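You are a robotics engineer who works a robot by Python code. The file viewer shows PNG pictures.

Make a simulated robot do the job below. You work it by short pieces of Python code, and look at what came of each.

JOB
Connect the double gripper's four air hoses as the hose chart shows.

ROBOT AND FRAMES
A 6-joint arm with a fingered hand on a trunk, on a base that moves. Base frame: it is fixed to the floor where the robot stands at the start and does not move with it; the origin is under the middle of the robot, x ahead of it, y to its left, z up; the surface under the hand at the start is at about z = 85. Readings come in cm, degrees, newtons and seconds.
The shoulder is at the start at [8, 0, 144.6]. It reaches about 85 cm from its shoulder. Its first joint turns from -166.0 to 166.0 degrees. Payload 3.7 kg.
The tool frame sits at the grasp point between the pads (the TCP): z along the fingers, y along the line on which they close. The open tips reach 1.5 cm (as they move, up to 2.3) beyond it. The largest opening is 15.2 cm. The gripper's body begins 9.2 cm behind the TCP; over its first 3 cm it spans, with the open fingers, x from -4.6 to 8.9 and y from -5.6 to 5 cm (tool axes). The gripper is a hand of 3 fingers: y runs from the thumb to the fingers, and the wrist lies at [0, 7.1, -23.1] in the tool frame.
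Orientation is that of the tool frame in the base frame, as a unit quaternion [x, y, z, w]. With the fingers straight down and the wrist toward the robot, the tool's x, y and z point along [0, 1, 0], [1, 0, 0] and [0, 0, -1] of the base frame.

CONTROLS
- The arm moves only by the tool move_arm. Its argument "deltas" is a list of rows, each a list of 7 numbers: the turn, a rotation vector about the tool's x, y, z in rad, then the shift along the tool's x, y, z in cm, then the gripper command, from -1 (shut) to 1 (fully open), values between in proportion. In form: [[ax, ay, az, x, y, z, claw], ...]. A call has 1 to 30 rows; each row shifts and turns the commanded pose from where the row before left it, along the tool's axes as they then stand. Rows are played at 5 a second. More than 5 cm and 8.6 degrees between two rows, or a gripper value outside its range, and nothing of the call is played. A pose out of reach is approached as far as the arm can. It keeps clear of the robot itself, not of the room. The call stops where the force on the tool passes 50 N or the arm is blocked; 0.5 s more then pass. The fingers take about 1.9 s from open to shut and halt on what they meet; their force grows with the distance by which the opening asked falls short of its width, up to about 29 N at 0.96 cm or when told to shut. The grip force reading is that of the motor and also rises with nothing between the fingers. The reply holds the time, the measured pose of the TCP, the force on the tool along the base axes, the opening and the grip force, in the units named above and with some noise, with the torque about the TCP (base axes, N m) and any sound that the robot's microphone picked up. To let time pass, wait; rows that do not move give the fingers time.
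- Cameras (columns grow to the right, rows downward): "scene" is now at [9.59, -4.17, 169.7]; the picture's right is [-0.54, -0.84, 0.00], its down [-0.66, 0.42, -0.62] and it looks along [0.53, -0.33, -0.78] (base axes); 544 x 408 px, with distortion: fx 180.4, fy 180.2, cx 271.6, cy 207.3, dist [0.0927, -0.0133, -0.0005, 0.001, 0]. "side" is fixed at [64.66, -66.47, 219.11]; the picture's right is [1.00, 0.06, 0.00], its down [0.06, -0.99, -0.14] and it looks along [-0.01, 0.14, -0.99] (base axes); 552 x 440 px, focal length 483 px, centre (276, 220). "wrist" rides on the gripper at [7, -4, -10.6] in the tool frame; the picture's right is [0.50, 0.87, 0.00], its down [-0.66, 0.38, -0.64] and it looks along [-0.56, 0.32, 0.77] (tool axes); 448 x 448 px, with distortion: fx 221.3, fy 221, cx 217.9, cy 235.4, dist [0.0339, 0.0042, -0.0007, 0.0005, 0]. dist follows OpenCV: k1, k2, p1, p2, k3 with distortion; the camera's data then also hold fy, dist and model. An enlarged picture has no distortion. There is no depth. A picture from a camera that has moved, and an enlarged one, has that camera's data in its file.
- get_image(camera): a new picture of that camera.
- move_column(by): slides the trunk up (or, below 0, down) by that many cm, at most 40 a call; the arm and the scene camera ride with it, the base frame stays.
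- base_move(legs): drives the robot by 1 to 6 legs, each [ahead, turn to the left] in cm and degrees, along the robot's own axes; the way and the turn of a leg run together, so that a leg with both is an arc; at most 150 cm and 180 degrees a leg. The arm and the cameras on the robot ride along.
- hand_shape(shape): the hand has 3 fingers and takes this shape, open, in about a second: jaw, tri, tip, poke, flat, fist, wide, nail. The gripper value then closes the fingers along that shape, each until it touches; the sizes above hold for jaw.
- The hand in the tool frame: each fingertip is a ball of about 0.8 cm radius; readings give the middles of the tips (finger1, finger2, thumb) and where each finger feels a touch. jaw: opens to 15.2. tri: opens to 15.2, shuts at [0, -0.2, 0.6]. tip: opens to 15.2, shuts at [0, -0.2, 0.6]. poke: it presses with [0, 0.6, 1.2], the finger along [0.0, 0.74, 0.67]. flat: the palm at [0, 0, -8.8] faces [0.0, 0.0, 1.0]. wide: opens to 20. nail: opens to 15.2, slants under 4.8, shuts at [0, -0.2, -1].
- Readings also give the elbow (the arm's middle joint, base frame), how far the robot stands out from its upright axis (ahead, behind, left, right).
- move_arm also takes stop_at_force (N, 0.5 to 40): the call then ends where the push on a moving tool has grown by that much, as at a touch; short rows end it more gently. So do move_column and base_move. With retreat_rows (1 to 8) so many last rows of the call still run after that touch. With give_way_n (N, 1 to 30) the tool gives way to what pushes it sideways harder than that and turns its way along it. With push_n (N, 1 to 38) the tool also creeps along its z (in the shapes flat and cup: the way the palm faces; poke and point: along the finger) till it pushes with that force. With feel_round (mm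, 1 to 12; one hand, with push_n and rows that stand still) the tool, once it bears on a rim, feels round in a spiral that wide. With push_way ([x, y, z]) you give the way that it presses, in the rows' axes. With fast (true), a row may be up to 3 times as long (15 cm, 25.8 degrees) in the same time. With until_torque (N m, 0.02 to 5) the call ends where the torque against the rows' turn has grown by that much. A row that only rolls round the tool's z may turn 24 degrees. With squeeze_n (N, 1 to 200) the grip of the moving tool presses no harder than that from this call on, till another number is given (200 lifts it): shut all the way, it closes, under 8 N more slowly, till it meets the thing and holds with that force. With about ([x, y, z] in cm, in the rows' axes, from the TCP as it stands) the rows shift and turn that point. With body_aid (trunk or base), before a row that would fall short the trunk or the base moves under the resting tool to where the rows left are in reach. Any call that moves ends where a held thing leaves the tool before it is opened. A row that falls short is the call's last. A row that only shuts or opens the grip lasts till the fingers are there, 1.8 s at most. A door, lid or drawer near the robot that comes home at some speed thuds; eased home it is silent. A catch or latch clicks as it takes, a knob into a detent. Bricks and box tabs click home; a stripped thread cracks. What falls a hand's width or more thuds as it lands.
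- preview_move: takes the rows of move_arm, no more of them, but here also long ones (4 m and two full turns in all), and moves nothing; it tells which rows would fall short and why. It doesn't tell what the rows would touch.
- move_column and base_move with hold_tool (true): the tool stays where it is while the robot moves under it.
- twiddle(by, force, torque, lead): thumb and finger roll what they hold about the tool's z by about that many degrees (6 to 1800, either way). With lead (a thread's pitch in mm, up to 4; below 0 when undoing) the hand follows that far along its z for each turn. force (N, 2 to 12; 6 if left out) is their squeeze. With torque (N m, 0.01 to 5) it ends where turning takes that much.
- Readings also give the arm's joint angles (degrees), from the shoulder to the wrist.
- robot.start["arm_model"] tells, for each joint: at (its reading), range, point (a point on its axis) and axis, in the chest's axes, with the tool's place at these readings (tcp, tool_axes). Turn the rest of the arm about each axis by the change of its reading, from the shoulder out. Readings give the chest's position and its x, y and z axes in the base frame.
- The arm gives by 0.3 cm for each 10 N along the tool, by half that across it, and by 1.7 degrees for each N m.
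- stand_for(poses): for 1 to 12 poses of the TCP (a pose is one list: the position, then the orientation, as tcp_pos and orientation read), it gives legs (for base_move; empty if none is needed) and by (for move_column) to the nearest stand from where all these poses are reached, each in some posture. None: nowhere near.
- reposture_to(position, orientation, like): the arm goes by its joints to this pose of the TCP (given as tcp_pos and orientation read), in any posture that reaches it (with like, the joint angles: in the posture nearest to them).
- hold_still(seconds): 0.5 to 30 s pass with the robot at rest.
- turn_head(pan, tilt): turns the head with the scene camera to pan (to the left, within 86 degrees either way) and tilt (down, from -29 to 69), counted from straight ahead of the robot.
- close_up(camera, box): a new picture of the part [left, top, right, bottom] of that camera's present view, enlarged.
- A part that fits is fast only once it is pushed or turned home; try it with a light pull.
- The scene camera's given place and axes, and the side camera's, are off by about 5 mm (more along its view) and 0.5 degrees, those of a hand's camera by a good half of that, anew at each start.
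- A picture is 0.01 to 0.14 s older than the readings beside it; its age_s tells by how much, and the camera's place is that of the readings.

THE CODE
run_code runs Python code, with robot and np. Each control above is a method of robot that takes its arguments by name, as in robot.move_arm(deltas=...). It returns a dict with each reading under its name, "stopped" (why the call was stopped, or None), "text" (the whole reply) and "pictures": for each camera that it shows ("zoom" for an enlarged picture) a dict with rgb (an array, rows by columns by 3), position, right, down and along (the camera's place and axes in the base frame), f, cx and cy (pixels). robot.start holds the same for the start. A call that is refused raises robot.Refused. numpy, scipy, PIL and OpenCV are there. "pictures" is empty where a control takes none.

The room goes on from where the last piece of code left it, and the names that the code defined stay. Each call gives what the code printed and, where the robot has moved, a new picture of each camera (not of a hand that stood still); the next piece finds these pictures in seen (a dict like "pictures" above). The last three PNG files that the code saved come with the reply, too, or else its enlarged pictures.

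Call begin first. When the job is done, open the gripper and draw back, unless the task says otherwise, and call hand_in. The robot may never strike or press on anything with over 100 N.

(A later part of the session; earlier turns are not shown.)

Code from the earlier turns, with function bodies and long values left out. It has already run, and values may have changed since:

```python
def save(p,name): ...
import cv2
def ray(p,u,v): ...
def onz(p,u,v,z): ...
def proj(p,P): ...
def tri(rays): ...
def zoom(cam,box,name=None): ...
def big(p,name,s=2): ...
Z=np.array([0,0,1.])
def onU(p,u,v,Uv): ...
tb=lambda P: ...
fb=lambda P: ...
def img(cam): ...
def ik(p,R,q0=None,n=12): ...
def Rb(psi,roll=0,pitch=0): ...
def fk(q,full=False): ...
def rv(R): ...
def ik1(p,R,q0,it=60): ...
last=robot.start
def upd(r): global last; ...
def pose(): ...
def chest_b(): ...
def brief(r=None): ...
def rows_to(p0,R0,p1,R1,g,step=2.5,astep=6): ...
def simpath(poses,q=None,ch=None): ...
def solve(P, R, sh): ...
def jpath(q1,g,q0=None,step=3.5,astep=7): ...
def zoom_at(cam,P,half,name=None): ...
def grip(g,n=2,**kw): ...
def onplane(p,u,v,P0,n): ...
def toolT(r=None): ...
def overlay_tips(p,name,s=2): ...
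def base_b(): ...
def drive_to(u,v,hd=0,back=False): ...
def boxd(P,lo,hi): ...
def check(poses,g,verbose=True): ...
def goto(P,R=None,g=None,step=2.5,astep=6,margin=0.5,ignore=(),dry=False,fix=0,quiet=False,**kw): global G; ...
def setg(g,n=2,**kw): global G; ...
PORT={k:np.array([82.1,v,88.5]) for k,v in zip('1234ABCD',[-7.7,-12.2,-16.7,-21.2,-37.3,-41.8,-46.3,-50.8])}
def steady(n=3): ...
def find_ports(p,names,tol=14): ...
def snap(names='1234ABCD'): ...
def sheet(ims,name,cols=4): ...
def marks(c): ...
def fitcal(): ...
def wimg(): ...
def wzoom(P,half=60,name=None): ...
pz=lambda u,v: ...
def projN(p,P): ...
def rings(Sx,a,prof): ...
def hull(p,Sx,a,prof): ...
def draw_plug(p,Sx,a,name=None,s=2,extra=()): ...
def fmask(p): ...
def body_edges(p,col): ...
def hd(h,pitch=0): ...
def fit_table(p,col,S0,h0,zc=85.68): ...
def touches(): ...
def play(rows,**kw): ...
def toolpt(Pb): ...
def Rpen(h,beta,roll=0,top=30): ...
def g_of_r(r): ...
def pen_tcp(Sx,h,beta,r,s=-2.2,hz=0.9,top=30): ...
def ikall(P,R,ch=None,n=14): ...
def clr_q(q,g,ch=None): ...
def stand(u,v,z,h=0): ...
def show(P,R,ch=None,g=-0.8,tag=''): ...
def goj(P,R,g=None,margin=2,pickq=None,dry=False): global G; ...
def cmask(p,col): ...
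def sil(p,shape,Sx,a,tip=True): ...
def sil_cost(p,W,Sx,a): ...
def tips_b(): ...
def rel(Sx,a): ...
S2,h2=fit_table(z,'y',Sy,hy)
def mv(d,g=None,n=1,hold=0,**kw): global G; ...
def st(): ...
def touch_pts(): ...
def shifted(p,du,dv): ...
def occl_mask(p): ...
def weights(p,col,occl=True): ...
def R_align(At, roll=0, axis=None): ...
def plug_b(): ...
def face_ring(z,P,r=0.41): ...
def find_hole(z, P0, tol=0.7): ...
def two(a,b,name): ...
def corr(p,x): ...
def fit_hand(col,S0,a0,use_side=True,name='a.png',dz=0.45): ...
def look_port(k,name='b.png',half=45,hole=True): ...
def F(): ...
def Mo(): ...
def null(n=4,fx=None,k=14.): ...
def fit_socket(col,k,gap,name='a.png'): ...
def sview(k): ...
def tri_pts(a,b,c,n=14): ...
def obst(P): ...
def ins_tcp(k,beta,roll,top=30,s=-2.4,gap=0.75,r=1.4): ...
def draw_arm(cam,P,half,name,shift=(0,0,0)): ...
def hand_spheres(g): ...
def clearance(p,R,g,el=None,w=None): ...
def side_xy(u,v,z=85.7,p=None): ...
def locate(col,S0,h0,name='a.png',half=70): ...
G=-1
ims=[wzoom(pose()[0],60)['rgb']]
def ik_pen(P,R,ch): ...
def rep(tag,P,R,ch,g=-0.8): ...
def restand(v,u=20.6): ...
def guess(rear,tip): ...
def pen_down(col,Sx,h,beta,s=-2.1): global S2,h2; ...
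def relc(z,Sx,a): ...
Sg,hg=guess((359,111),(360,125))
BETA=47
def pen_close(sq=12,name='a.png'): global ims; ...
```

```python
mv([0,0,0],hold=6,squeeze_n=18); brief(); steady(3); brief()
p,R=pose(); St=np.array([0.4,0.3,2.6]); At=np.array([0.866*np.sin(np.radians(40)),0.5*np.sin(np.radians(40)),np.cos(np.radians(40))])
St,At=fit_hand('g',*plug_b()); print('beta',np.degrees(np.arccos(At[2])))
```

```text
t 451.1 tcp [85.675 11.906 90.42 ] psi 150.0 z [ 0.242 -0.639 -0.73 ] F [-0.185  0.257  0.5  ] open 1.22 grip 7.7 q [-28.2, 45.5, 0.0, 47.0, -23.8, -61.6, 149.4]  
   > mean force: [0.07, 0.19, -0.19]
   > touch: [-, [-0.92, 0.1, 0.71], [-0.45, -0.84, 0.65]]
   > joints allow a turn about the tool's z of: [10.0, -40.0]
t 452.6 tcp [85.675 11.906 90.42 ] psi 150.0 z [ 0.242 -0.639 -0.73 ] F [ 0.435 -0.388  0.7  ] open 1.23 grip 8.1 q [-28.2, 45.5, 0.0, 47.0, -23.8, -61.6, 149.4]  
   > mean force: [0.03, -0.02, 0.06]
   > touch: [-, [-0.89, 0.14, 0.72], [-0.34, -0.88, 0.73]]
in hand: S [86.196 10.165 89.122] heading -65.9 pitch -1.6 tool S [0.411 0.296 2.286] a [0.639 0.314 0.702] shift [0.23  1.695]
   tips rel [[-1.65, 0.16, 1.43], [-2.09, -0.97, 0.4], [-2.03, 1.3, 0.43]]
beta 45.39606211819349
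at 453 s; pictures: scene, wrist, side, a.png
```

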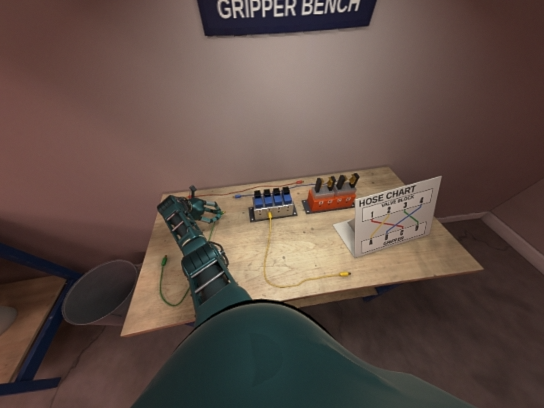

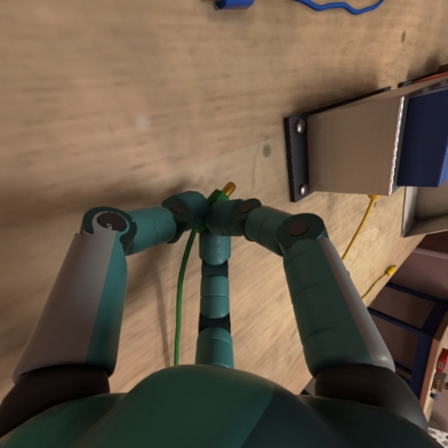

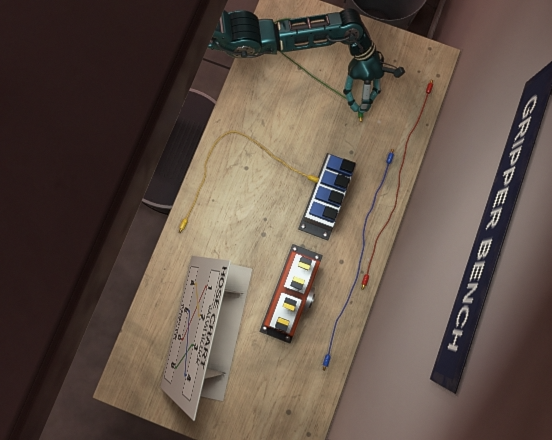

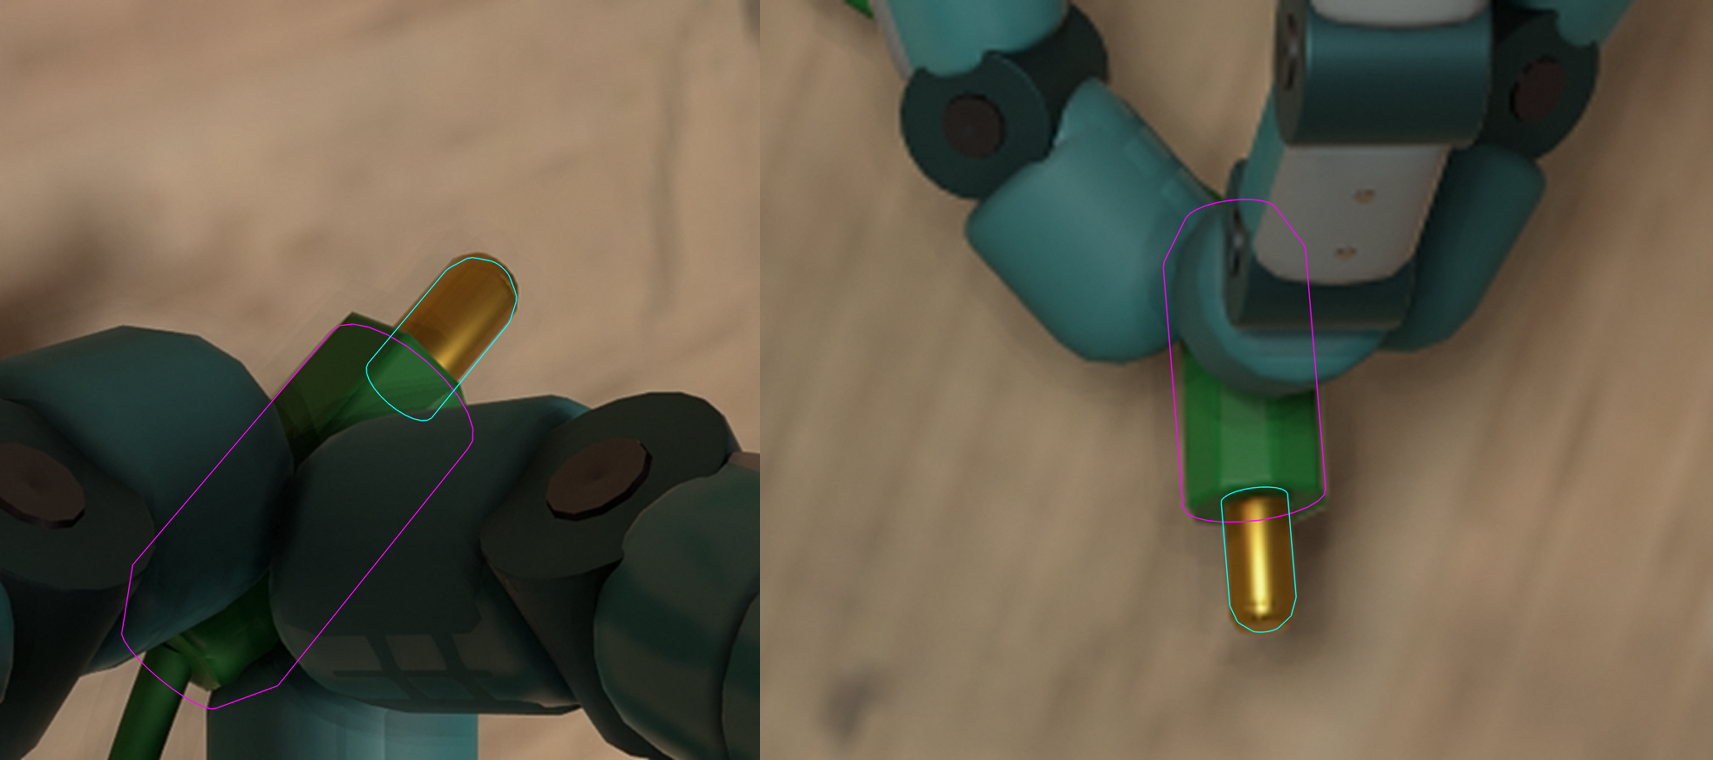

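```python
def held():
    t=touch_pts(); ok=sum(x is not None for x in t)>=2
    print('   held' if ok else '   NOT HELD',last['grip_force'],last['opening']); 
    if not ok: raise RuntimeError('lost')
goto([78,9,97],Rpen(-50,45),step=1.2,astep=4,quiet=True); held()
goto([74,-12,98],Rpen(-20,45),step=1.2,astep=4,quiet=True); held()
Ri=R_align(At)
goto(PORT['3']+[-4,-0.3,3]-Ri@St,Ri,step=1.2,astep=4); held()
goto(PORT['3']+[-3.0,-0.35,-0.3]-Ri@St,Ri,step=0.8); steady(1)
St,At=fit_hand('g',*plug_b()); H=look_port('3')
```

```text
held 8.1 1.34
   held 7.9 1.34
  check: ikerr 0.00 qend [  28.   18.    0.  106.   41. -113.   41.] {'valve': (4.4, 0), 'plugs': (4.6, 8)}
t 460.5 tcp [ 75.802 -16.421  94.75 ] psi -141.4 z [ 0.706 -0.065 -0.705] F [ 0.214 -0.352 -0.3  ] open 1.33 grip 7.9 q [28.2, 17.8, 0.0, 106.1, 40.9, -113.1, 40.3]  
   > touch: [-, [-0.9, 0.14, 0.78], [-0.42, -0.91, 0.62]]
   > joints allow a turn about the tool's z of: [130.0, 0.0]
   held 7.9 1.33
  check: ikerr 0.00 qend [  27.   17.    0.  100.   39. -107.   36.] {'table': (4.8, 8), 'valve': (3.1, 1), 'plugs': (2.6, 9)}
t 462.0 tcp [ 76.467 -16.267  91.41 ] psi -142.3 z [ 0.698 -0.072 -0.712] F [-0.454 -0.56  -0.5  ] open 1.37 grip 8.1 q [27.4, 16.8, 0.0, 100.1, 38.8, -107.4, 36.8]  
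   > touch: [-, [-0.95, 0.08, 0.92], [-0.42, -0.9, 0.67]]
   > joints allow a turn about the tool's z of: [120.0, -30.0]
in hand: S [ 78.558 -16.273  89.793] heading -1.7 pitch 0.0 tool S [0.448 0.287 2.4  ] a [0.632 0.337 0.698] shift [0.268 1.108]
   tips rel [[-1.75, 0.16, 1.5], [-2.16, -1.02, 0.52], [-2.16, 1.25, 0.46]]
hole [ 81.587 -16.411  89.708] score 0.88 tip [ 79.967 -16.315  89.794] hole-tip [ 1.62  -0.095 -0.086] axis [ 1.    -0.03   0.001] ray/U [ 1.    -0.839 -1.172]
at 462 s; pictures: scene, wrist, side, a.png, b.png
```

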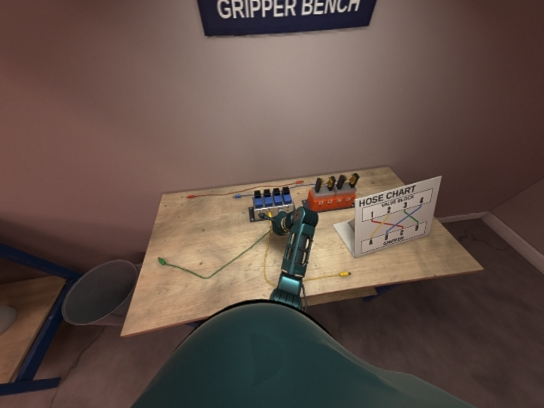

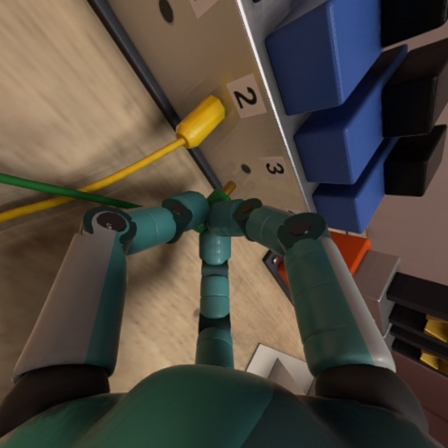

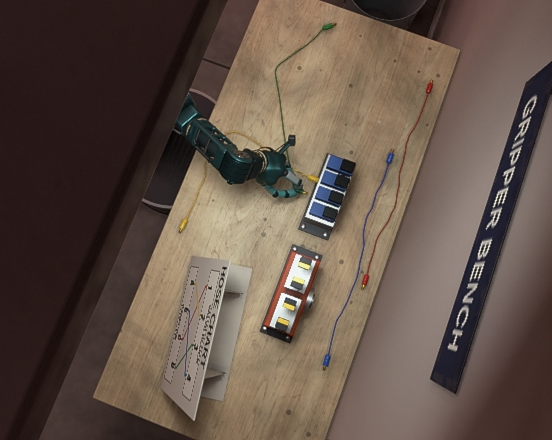

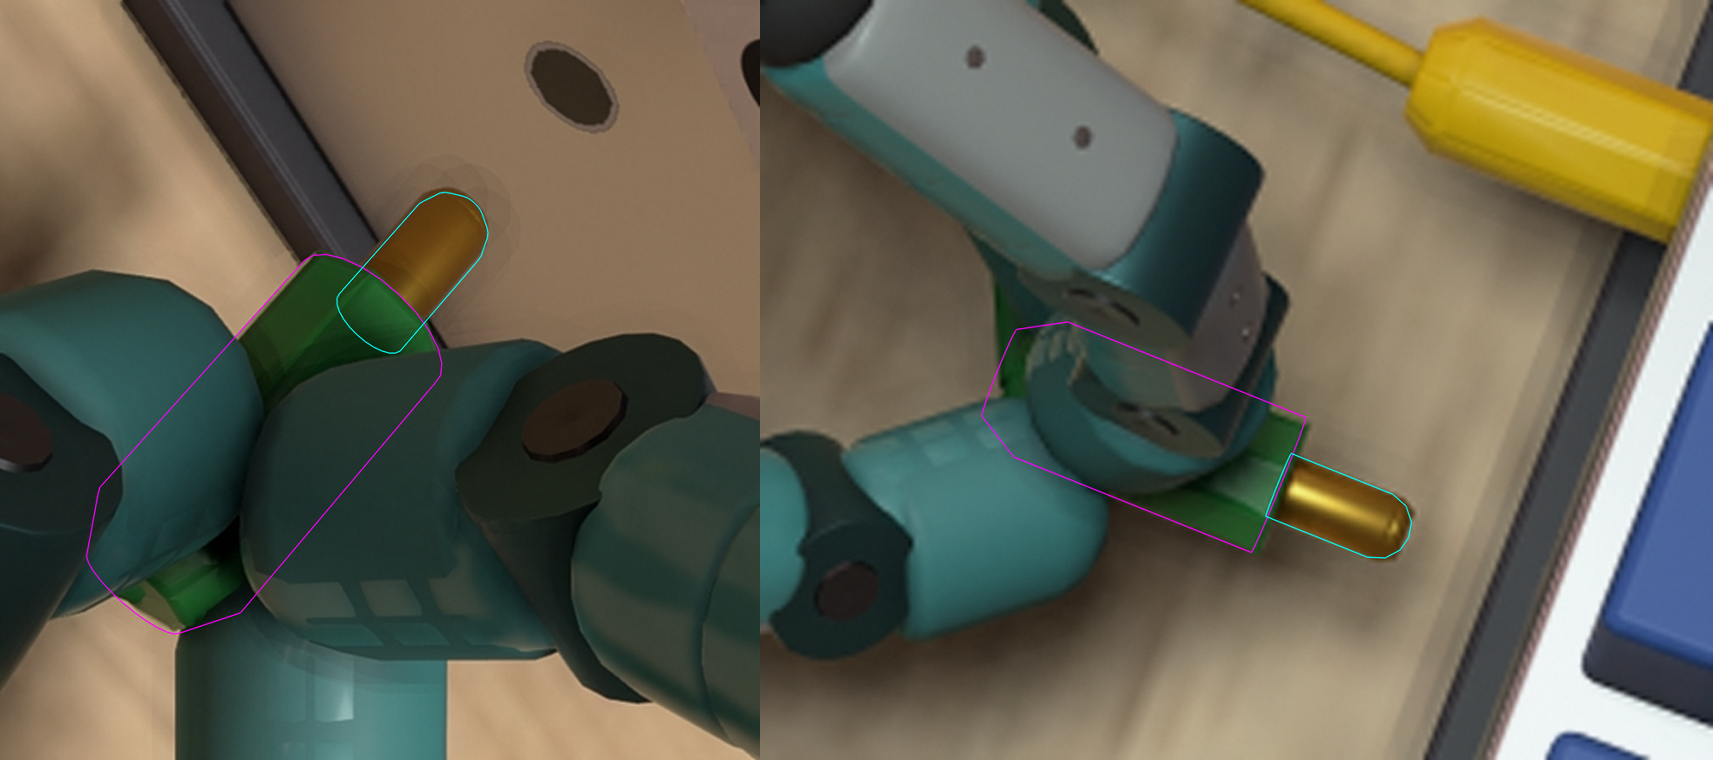

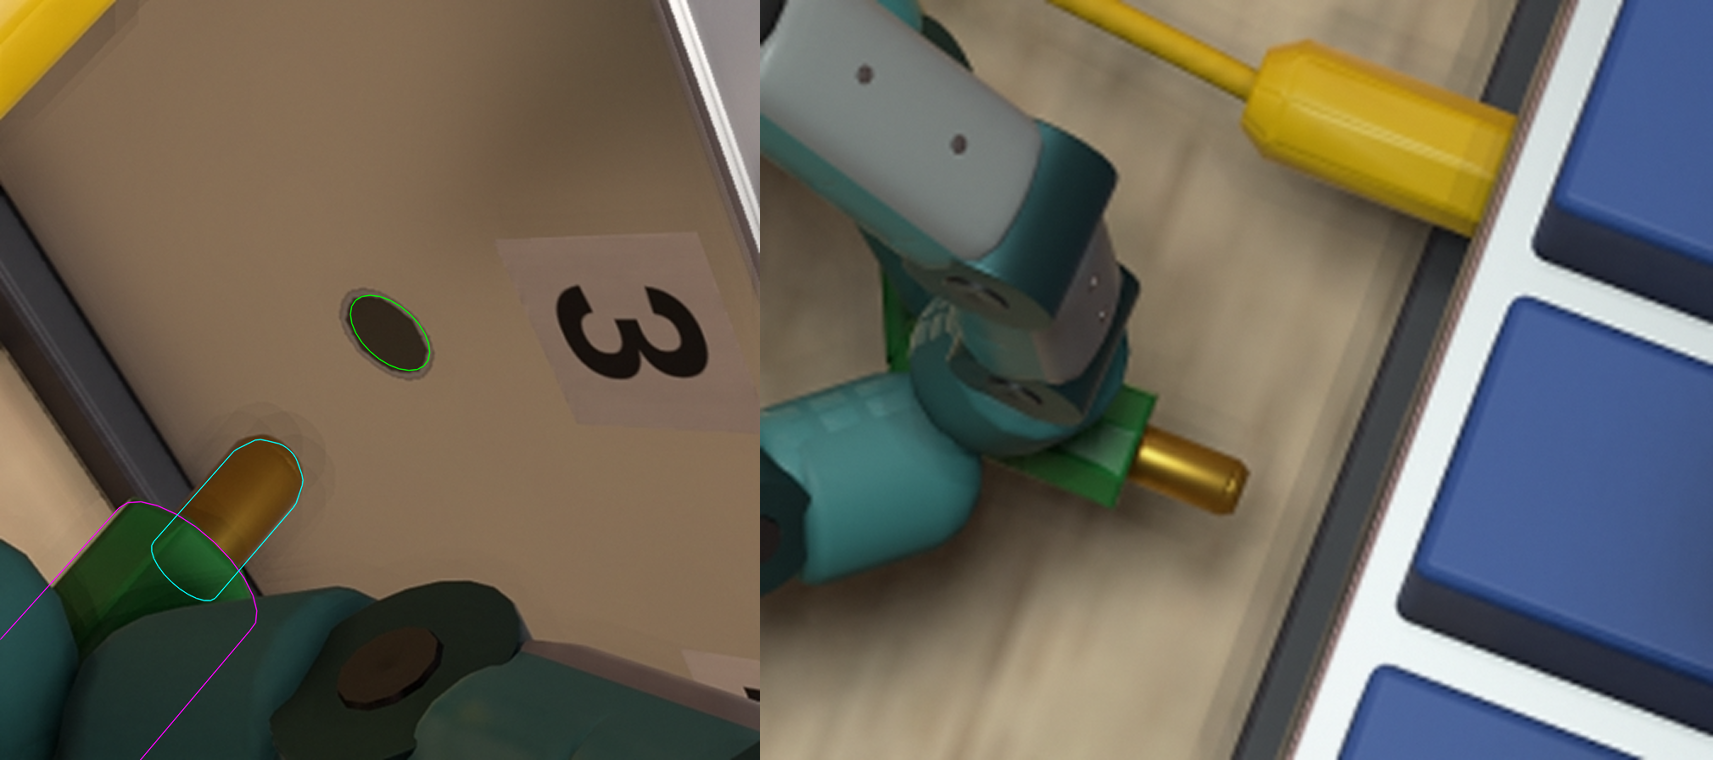

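```python
def fit_hand2(col,name='a.png'):
    global St,At
    St,At=fit_hand(col,*plug_b(),name=name)
def hole_err(k,name='b.png'):
    P=PORT[k].copy(); z=wzoom(P-[0.8,0,0],45); H,sc=find_hole(z,P,0.9); p,R=z['tool']; Sx,a=p+R@St,R@At
    im=draw_plug(z,Sx,a,s=2); cv2.polylines(im,[np.round((face_ring(z,H)*2+.5)*16).astype(np.int32)],True,(0,255,0),1,cv2.LINE_AA,4)
    two(im,zoom_at('side',P-[1.5,0,0],16)['rgb'],name); d=H-(Sx+1.41*a); print('hole',H,'score %.2f'%sc,'hole-tip',d,'axis',a); return d
mv([1.05,-0.07,-0.05],n=3,hold=3); steady(1)
fit_hand2('g'); d=hole_err('3')
```

```text
in hand: S [ 79.46  -16.577  89.9  ] heading -1.4 pitch 0.0 tool S [0.436 0.281 2.448] a [0.632 0.333 0.699] shift [0.4   0.914]
   tips rel [[-1.77, 0.17, 1.54], [-2.19, -1.01, 0.56], [-2.18, 1.26, 0.5]]
hole [ 81.587 -16.772  89.816] score 0.84 hole-tip [ 0.717 -0.161 -0.086] axis [ 1.    -0.024  0.001]
at 465 s; pictures: scene, wrist, side, a.png, b.png
```

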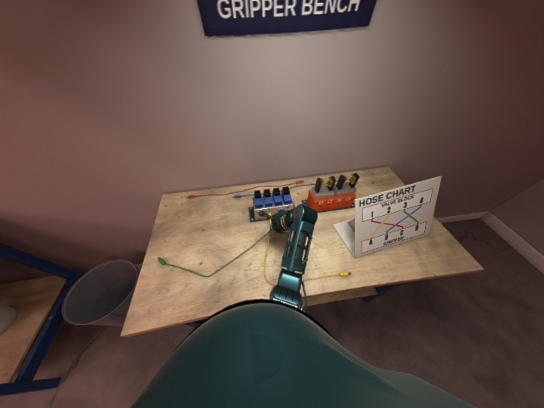

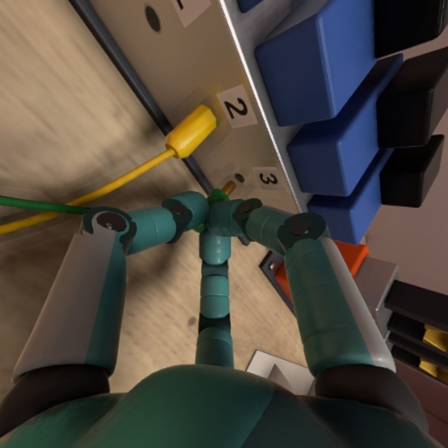

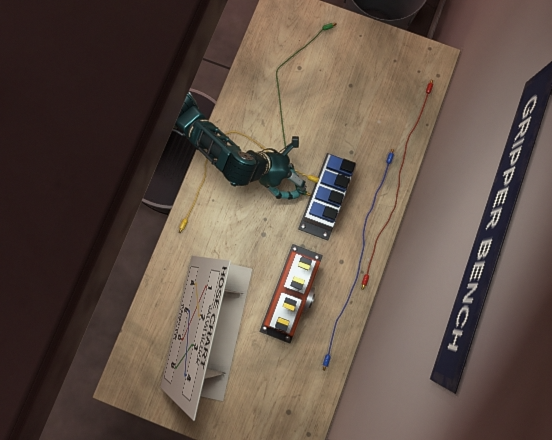

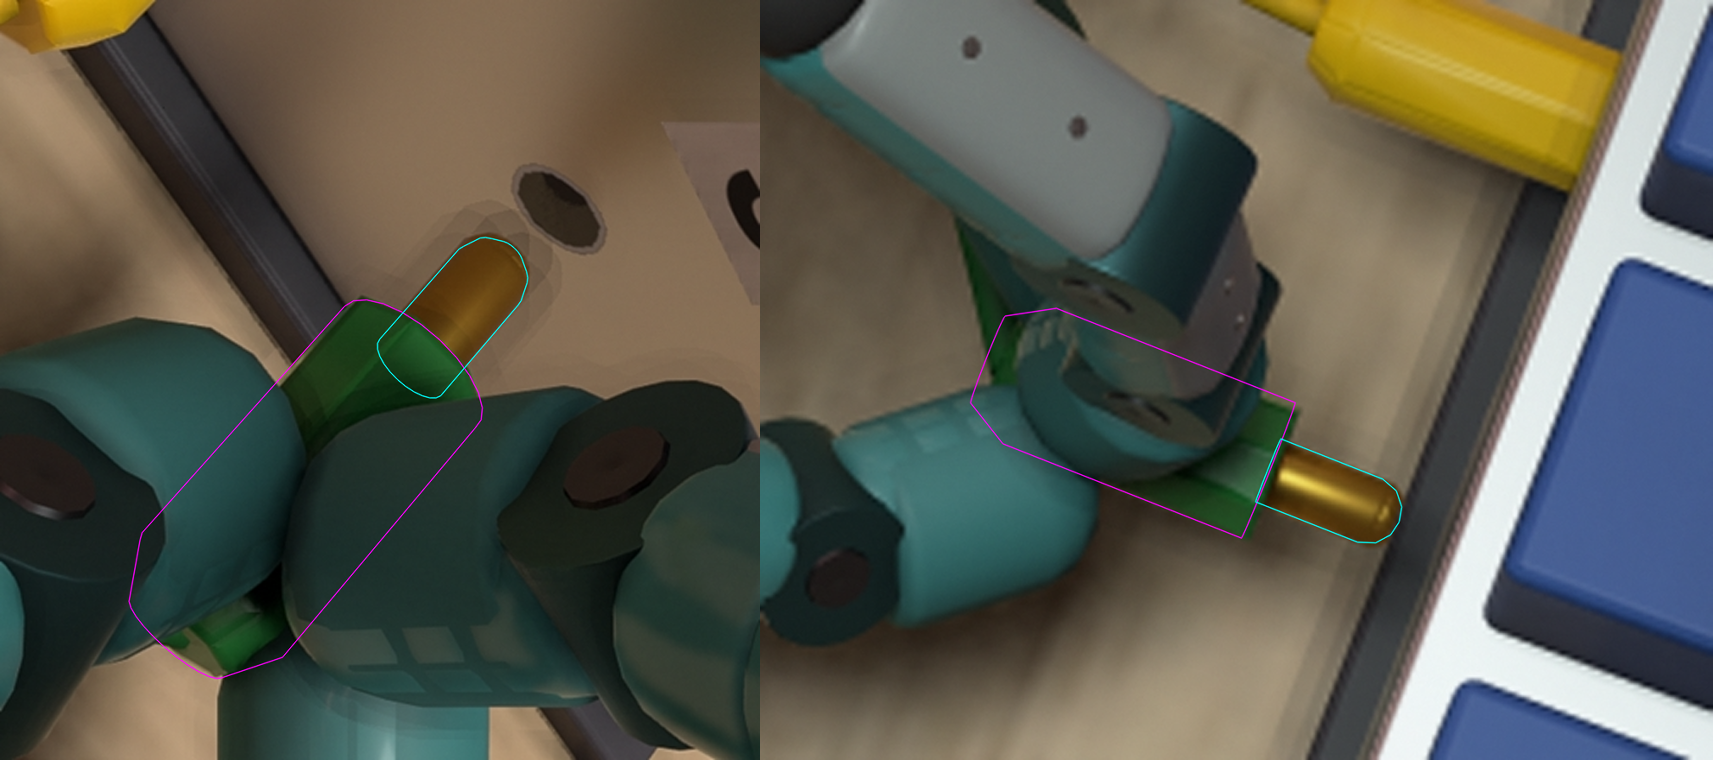

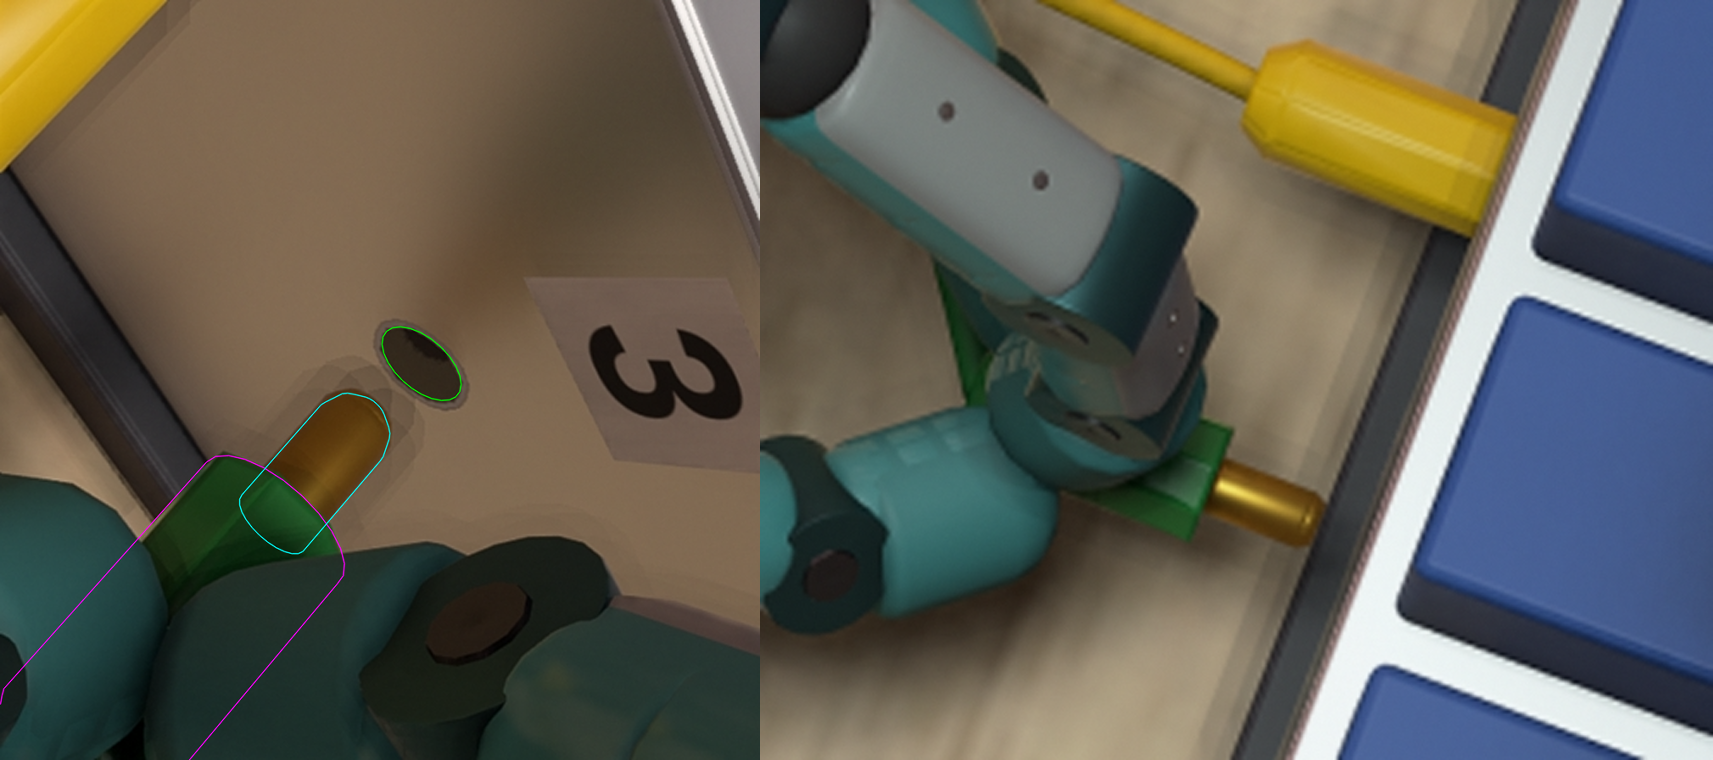

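```python
def view(k,name='a.png'):
    two(wzoom(PORT[k]-[1.2,0,0.3],45)['rgb'],zoom_at('side',PORT[k]-[1.5,0,0],16)['rgb'],name)
mv([0,-0.03,0.06],hold=1)
mv([1.9,0,0],n=15,hold=2,stop_at_force=6); brief(); steady(1); print(F()); view('3')
```

```text
t 468.0 tcp [ 78.252 -16.349  91.35 ] psi -142.4 z [ 0.695 -0.074 -0.715] F [-1.861  0.258 -0.1  ] open 1.32 grip 18.1 q [26.4, 19.5, 0.0, 96.2, 38.2, -106.2, 37.0] STOP stopped in row 9: the force on the tool changed by as much as was asked; the commanded pose now lies on the row's line, as far along as the tool got
   > touch: [[-0.18, -0.18, 0.56], [-1.02, 0.09, 0.99], [-0.29, -0.78, 0.61]]
   > joints allow a turn about the tool's z of: [120.0, -210.0]
   > stopped in row 9: the force on the tool changed by as much as was asked; the commanded pose now lies on the row's line, as far along as the tool got
[-2.934 -0.401  0.15 ]
at 468 s; pictures: scene, wrist, side, a.png
```

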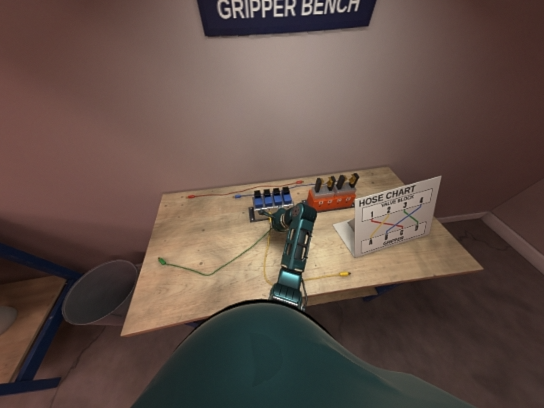

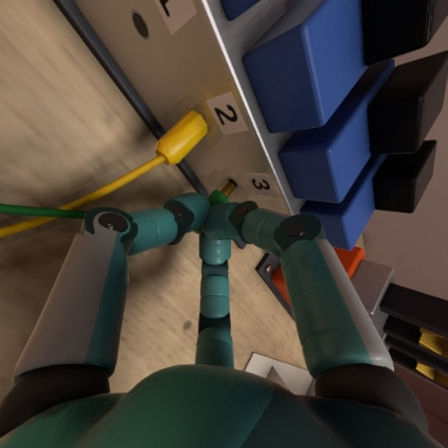

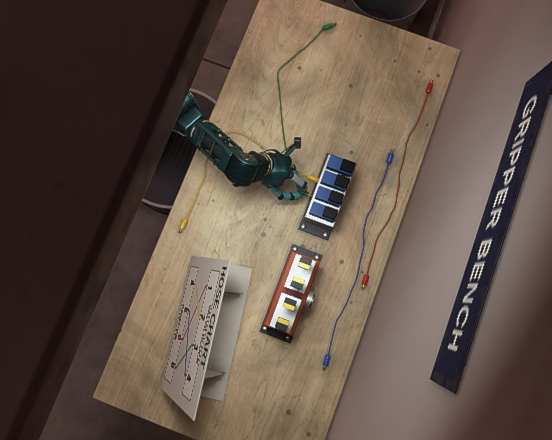

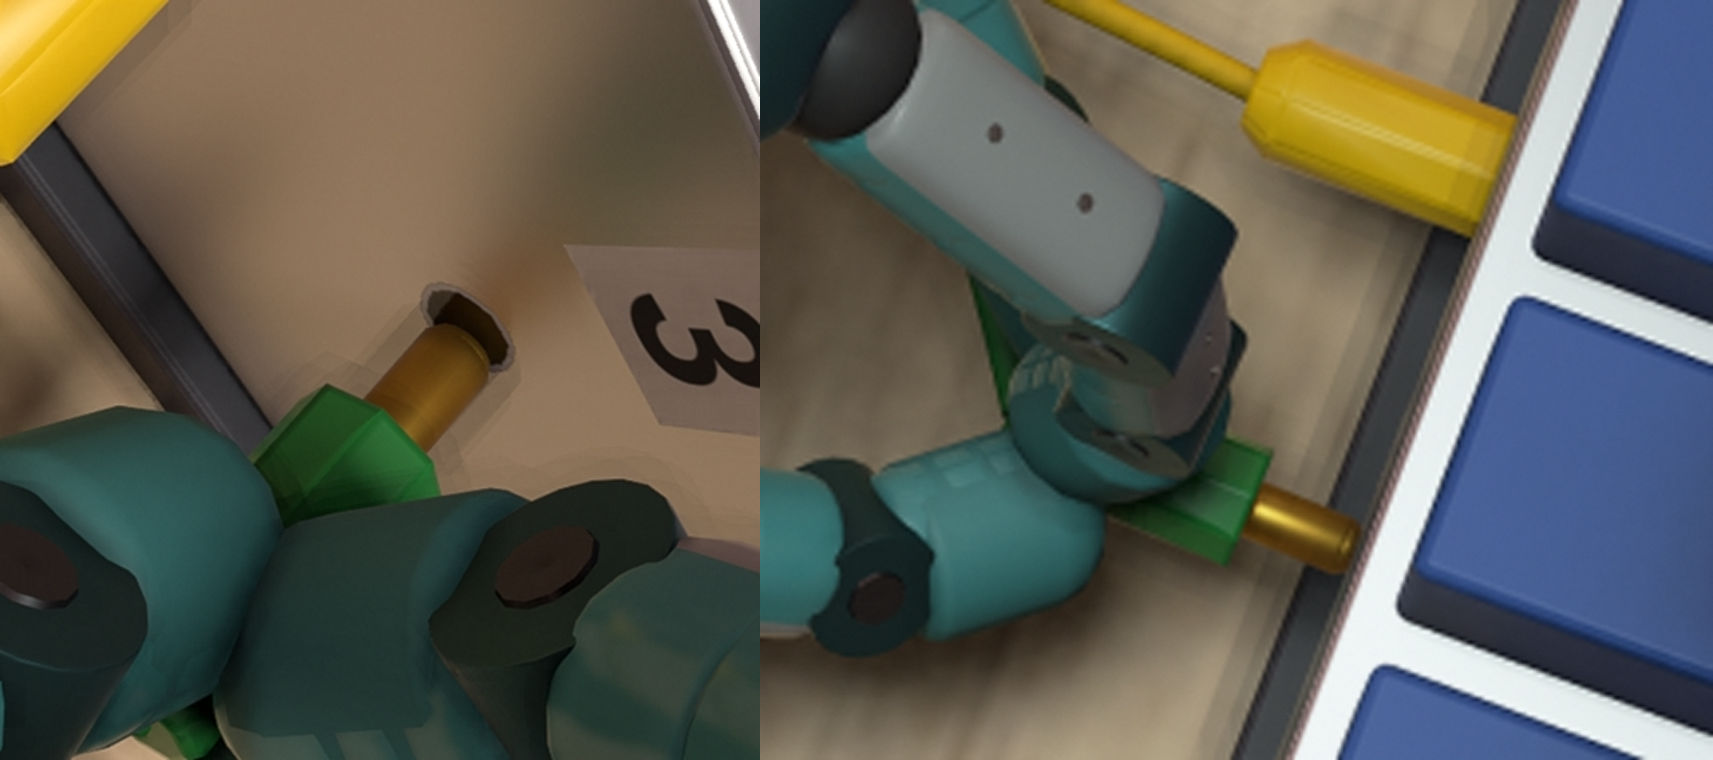

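```python
mv([-0.6,0,0],n=2,hold=3); steady(2); brief()
fit_hand2('g'); d=hole_err('3')
```

```text
t 471.0 tcp [ 77.58  -16.244  91.34 ] psi -142.3 z [ 0.701 -0.074 -0.71 ] F [0.102 0.346 0.5  ] open 1.29 grip 8.3 q [26.7, 18.3, 0.0, 97.6, 38.4, -106.0, 36.6]  
   > mean force: [0.35, -0.21, -0.24]
   > touch: [-, [-0.97, 0.1, 0.99], [-0.39, -0.88, 0.76]]
in hand: S [ 79.484 -16.454  89.783] heading -1.7 pitch -0.1 tool S [0.357 0.219 2.444] a [0.628 0.335 0.702] shift [0.451 1.075]
   tips rel [[-1.8, 0.14, 1.65], [-2.12, -1.03, 0.62], [-2.18, 1.35, 0.49]]
hole [ 81.587 -16.668  89.649] score 0.94 hole-tip [ 0.693 -0.172 -0.132] axis [ 1.    -0.029 -0.001]
at 471 s; pictures: scene, wrist, side, a.png, b.png
```

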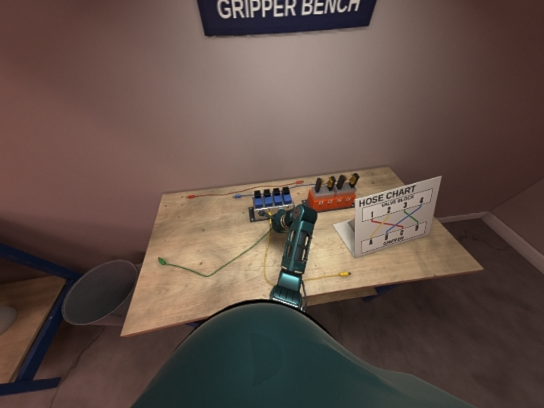

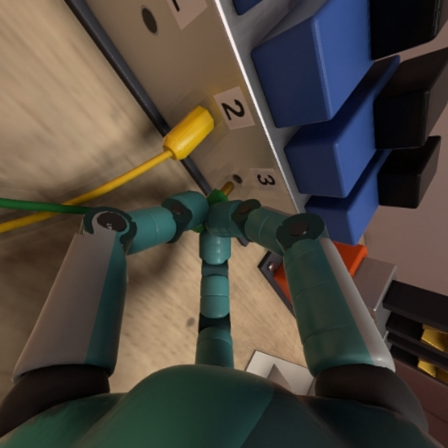

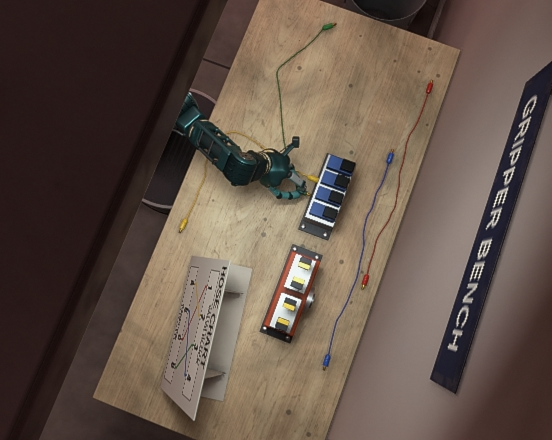

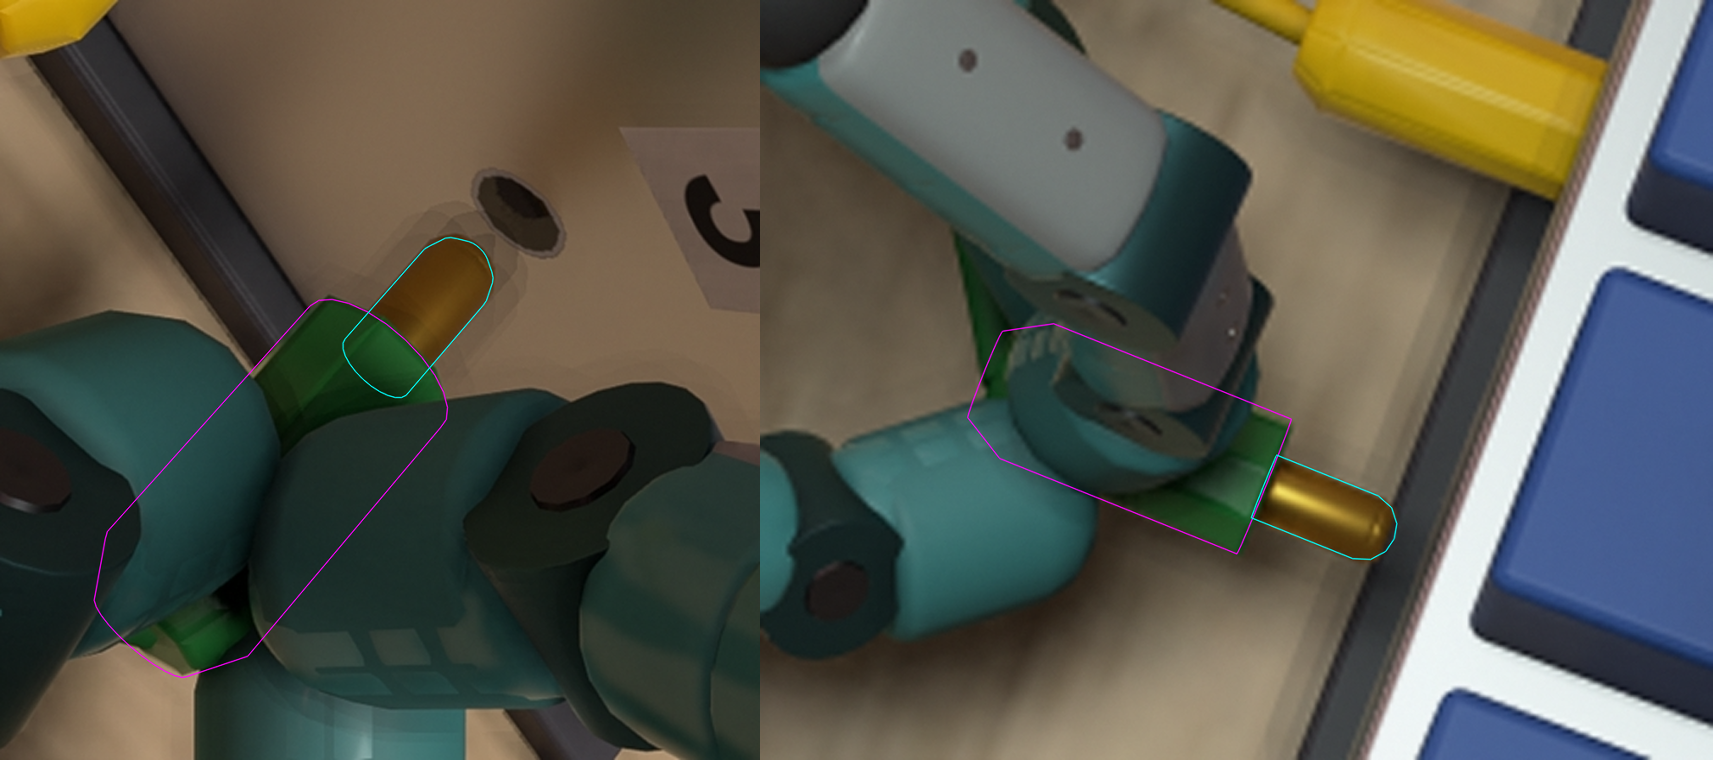

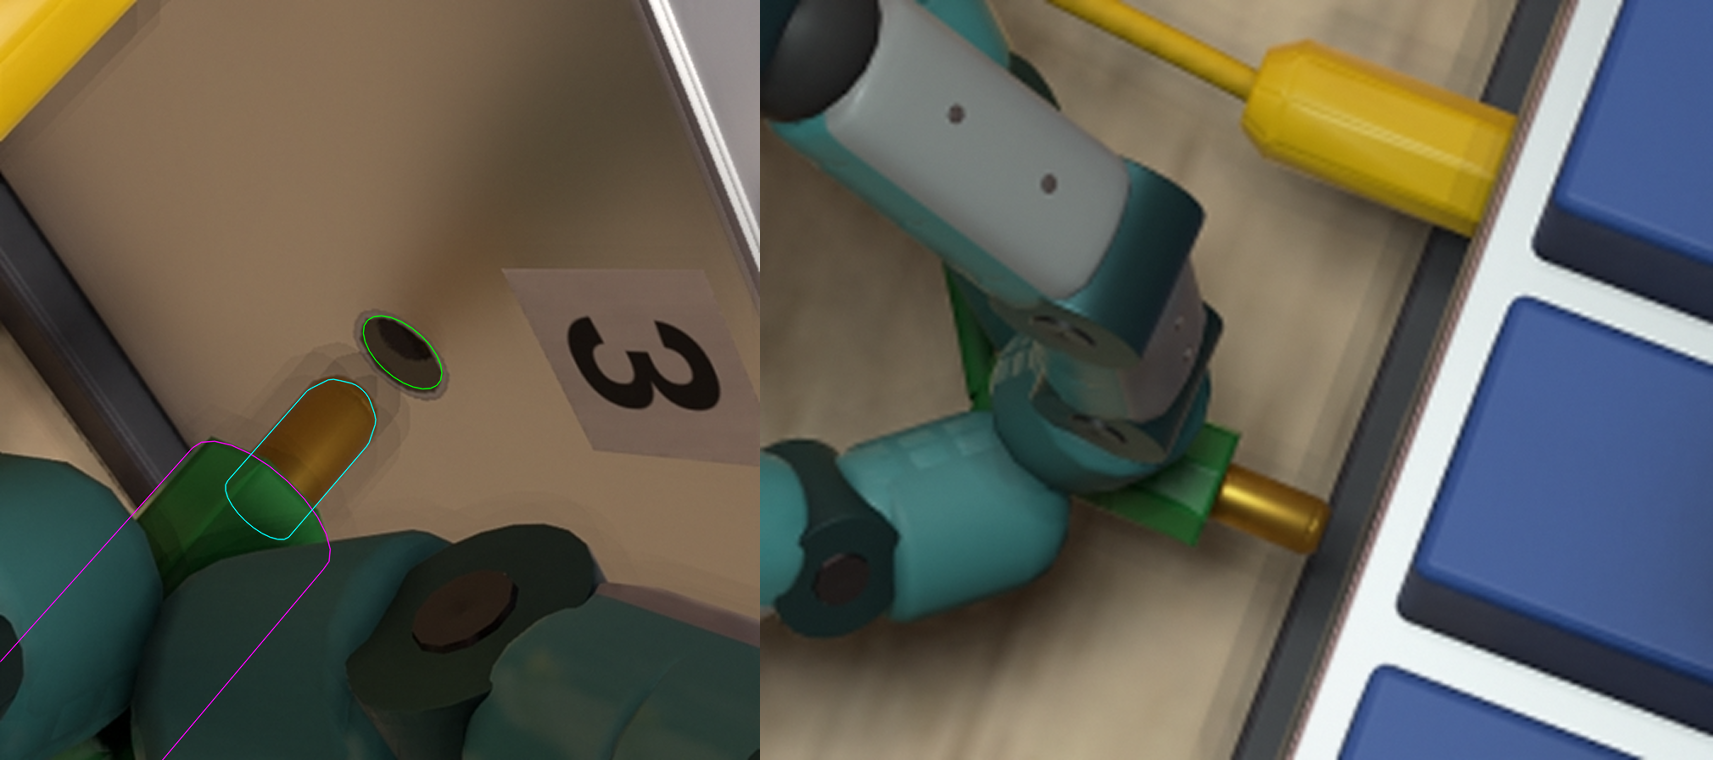

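```python
mv([0,0.14,0.25],n=1,hold=3); steady(1); d=hole_err('3')
mv([1.8,0,0],n=15,hold=2,stop_at_force=6); brief(); steady(1); print(F()); view('3')
```

```text
hole [ 81.587 -16.805  89.898] score 0.85 hole-tip [ 0.557 -0.223 -0.231] axis [ 1.    -0.029 -0.001]
t 476.3 tcp [ 78.778 -16.322  91.53 ] psi -142.6 z [ 0.694 -0.074 -0.716] F [-2.451  0.808 -0.3  ] open 1.22 grip 17.8 q [25.9, 20.5, 0.0, 95.2, 38.0, -105.7, 37.4] STOP stopped in row 15: the force on the tool changed by as much as was asked; the commanded pose now lies on the row's line, as far along as the tool got
   > touch: [-, [-0.99, 0.09, 1.04], [-0.31, -0.76, 0.62]]
   > joints allow a turn about the tool's z of: [120.0, -210.0]
   > stopped in row 15: the force on the tool changed by as much as was asked; the commanded pose now lies on the row's line, as far along as the tool got
[-2.673 -0.361 -0.22 ]
at 477 s; pictures: scene, wrist, side, b.png, a.png
```

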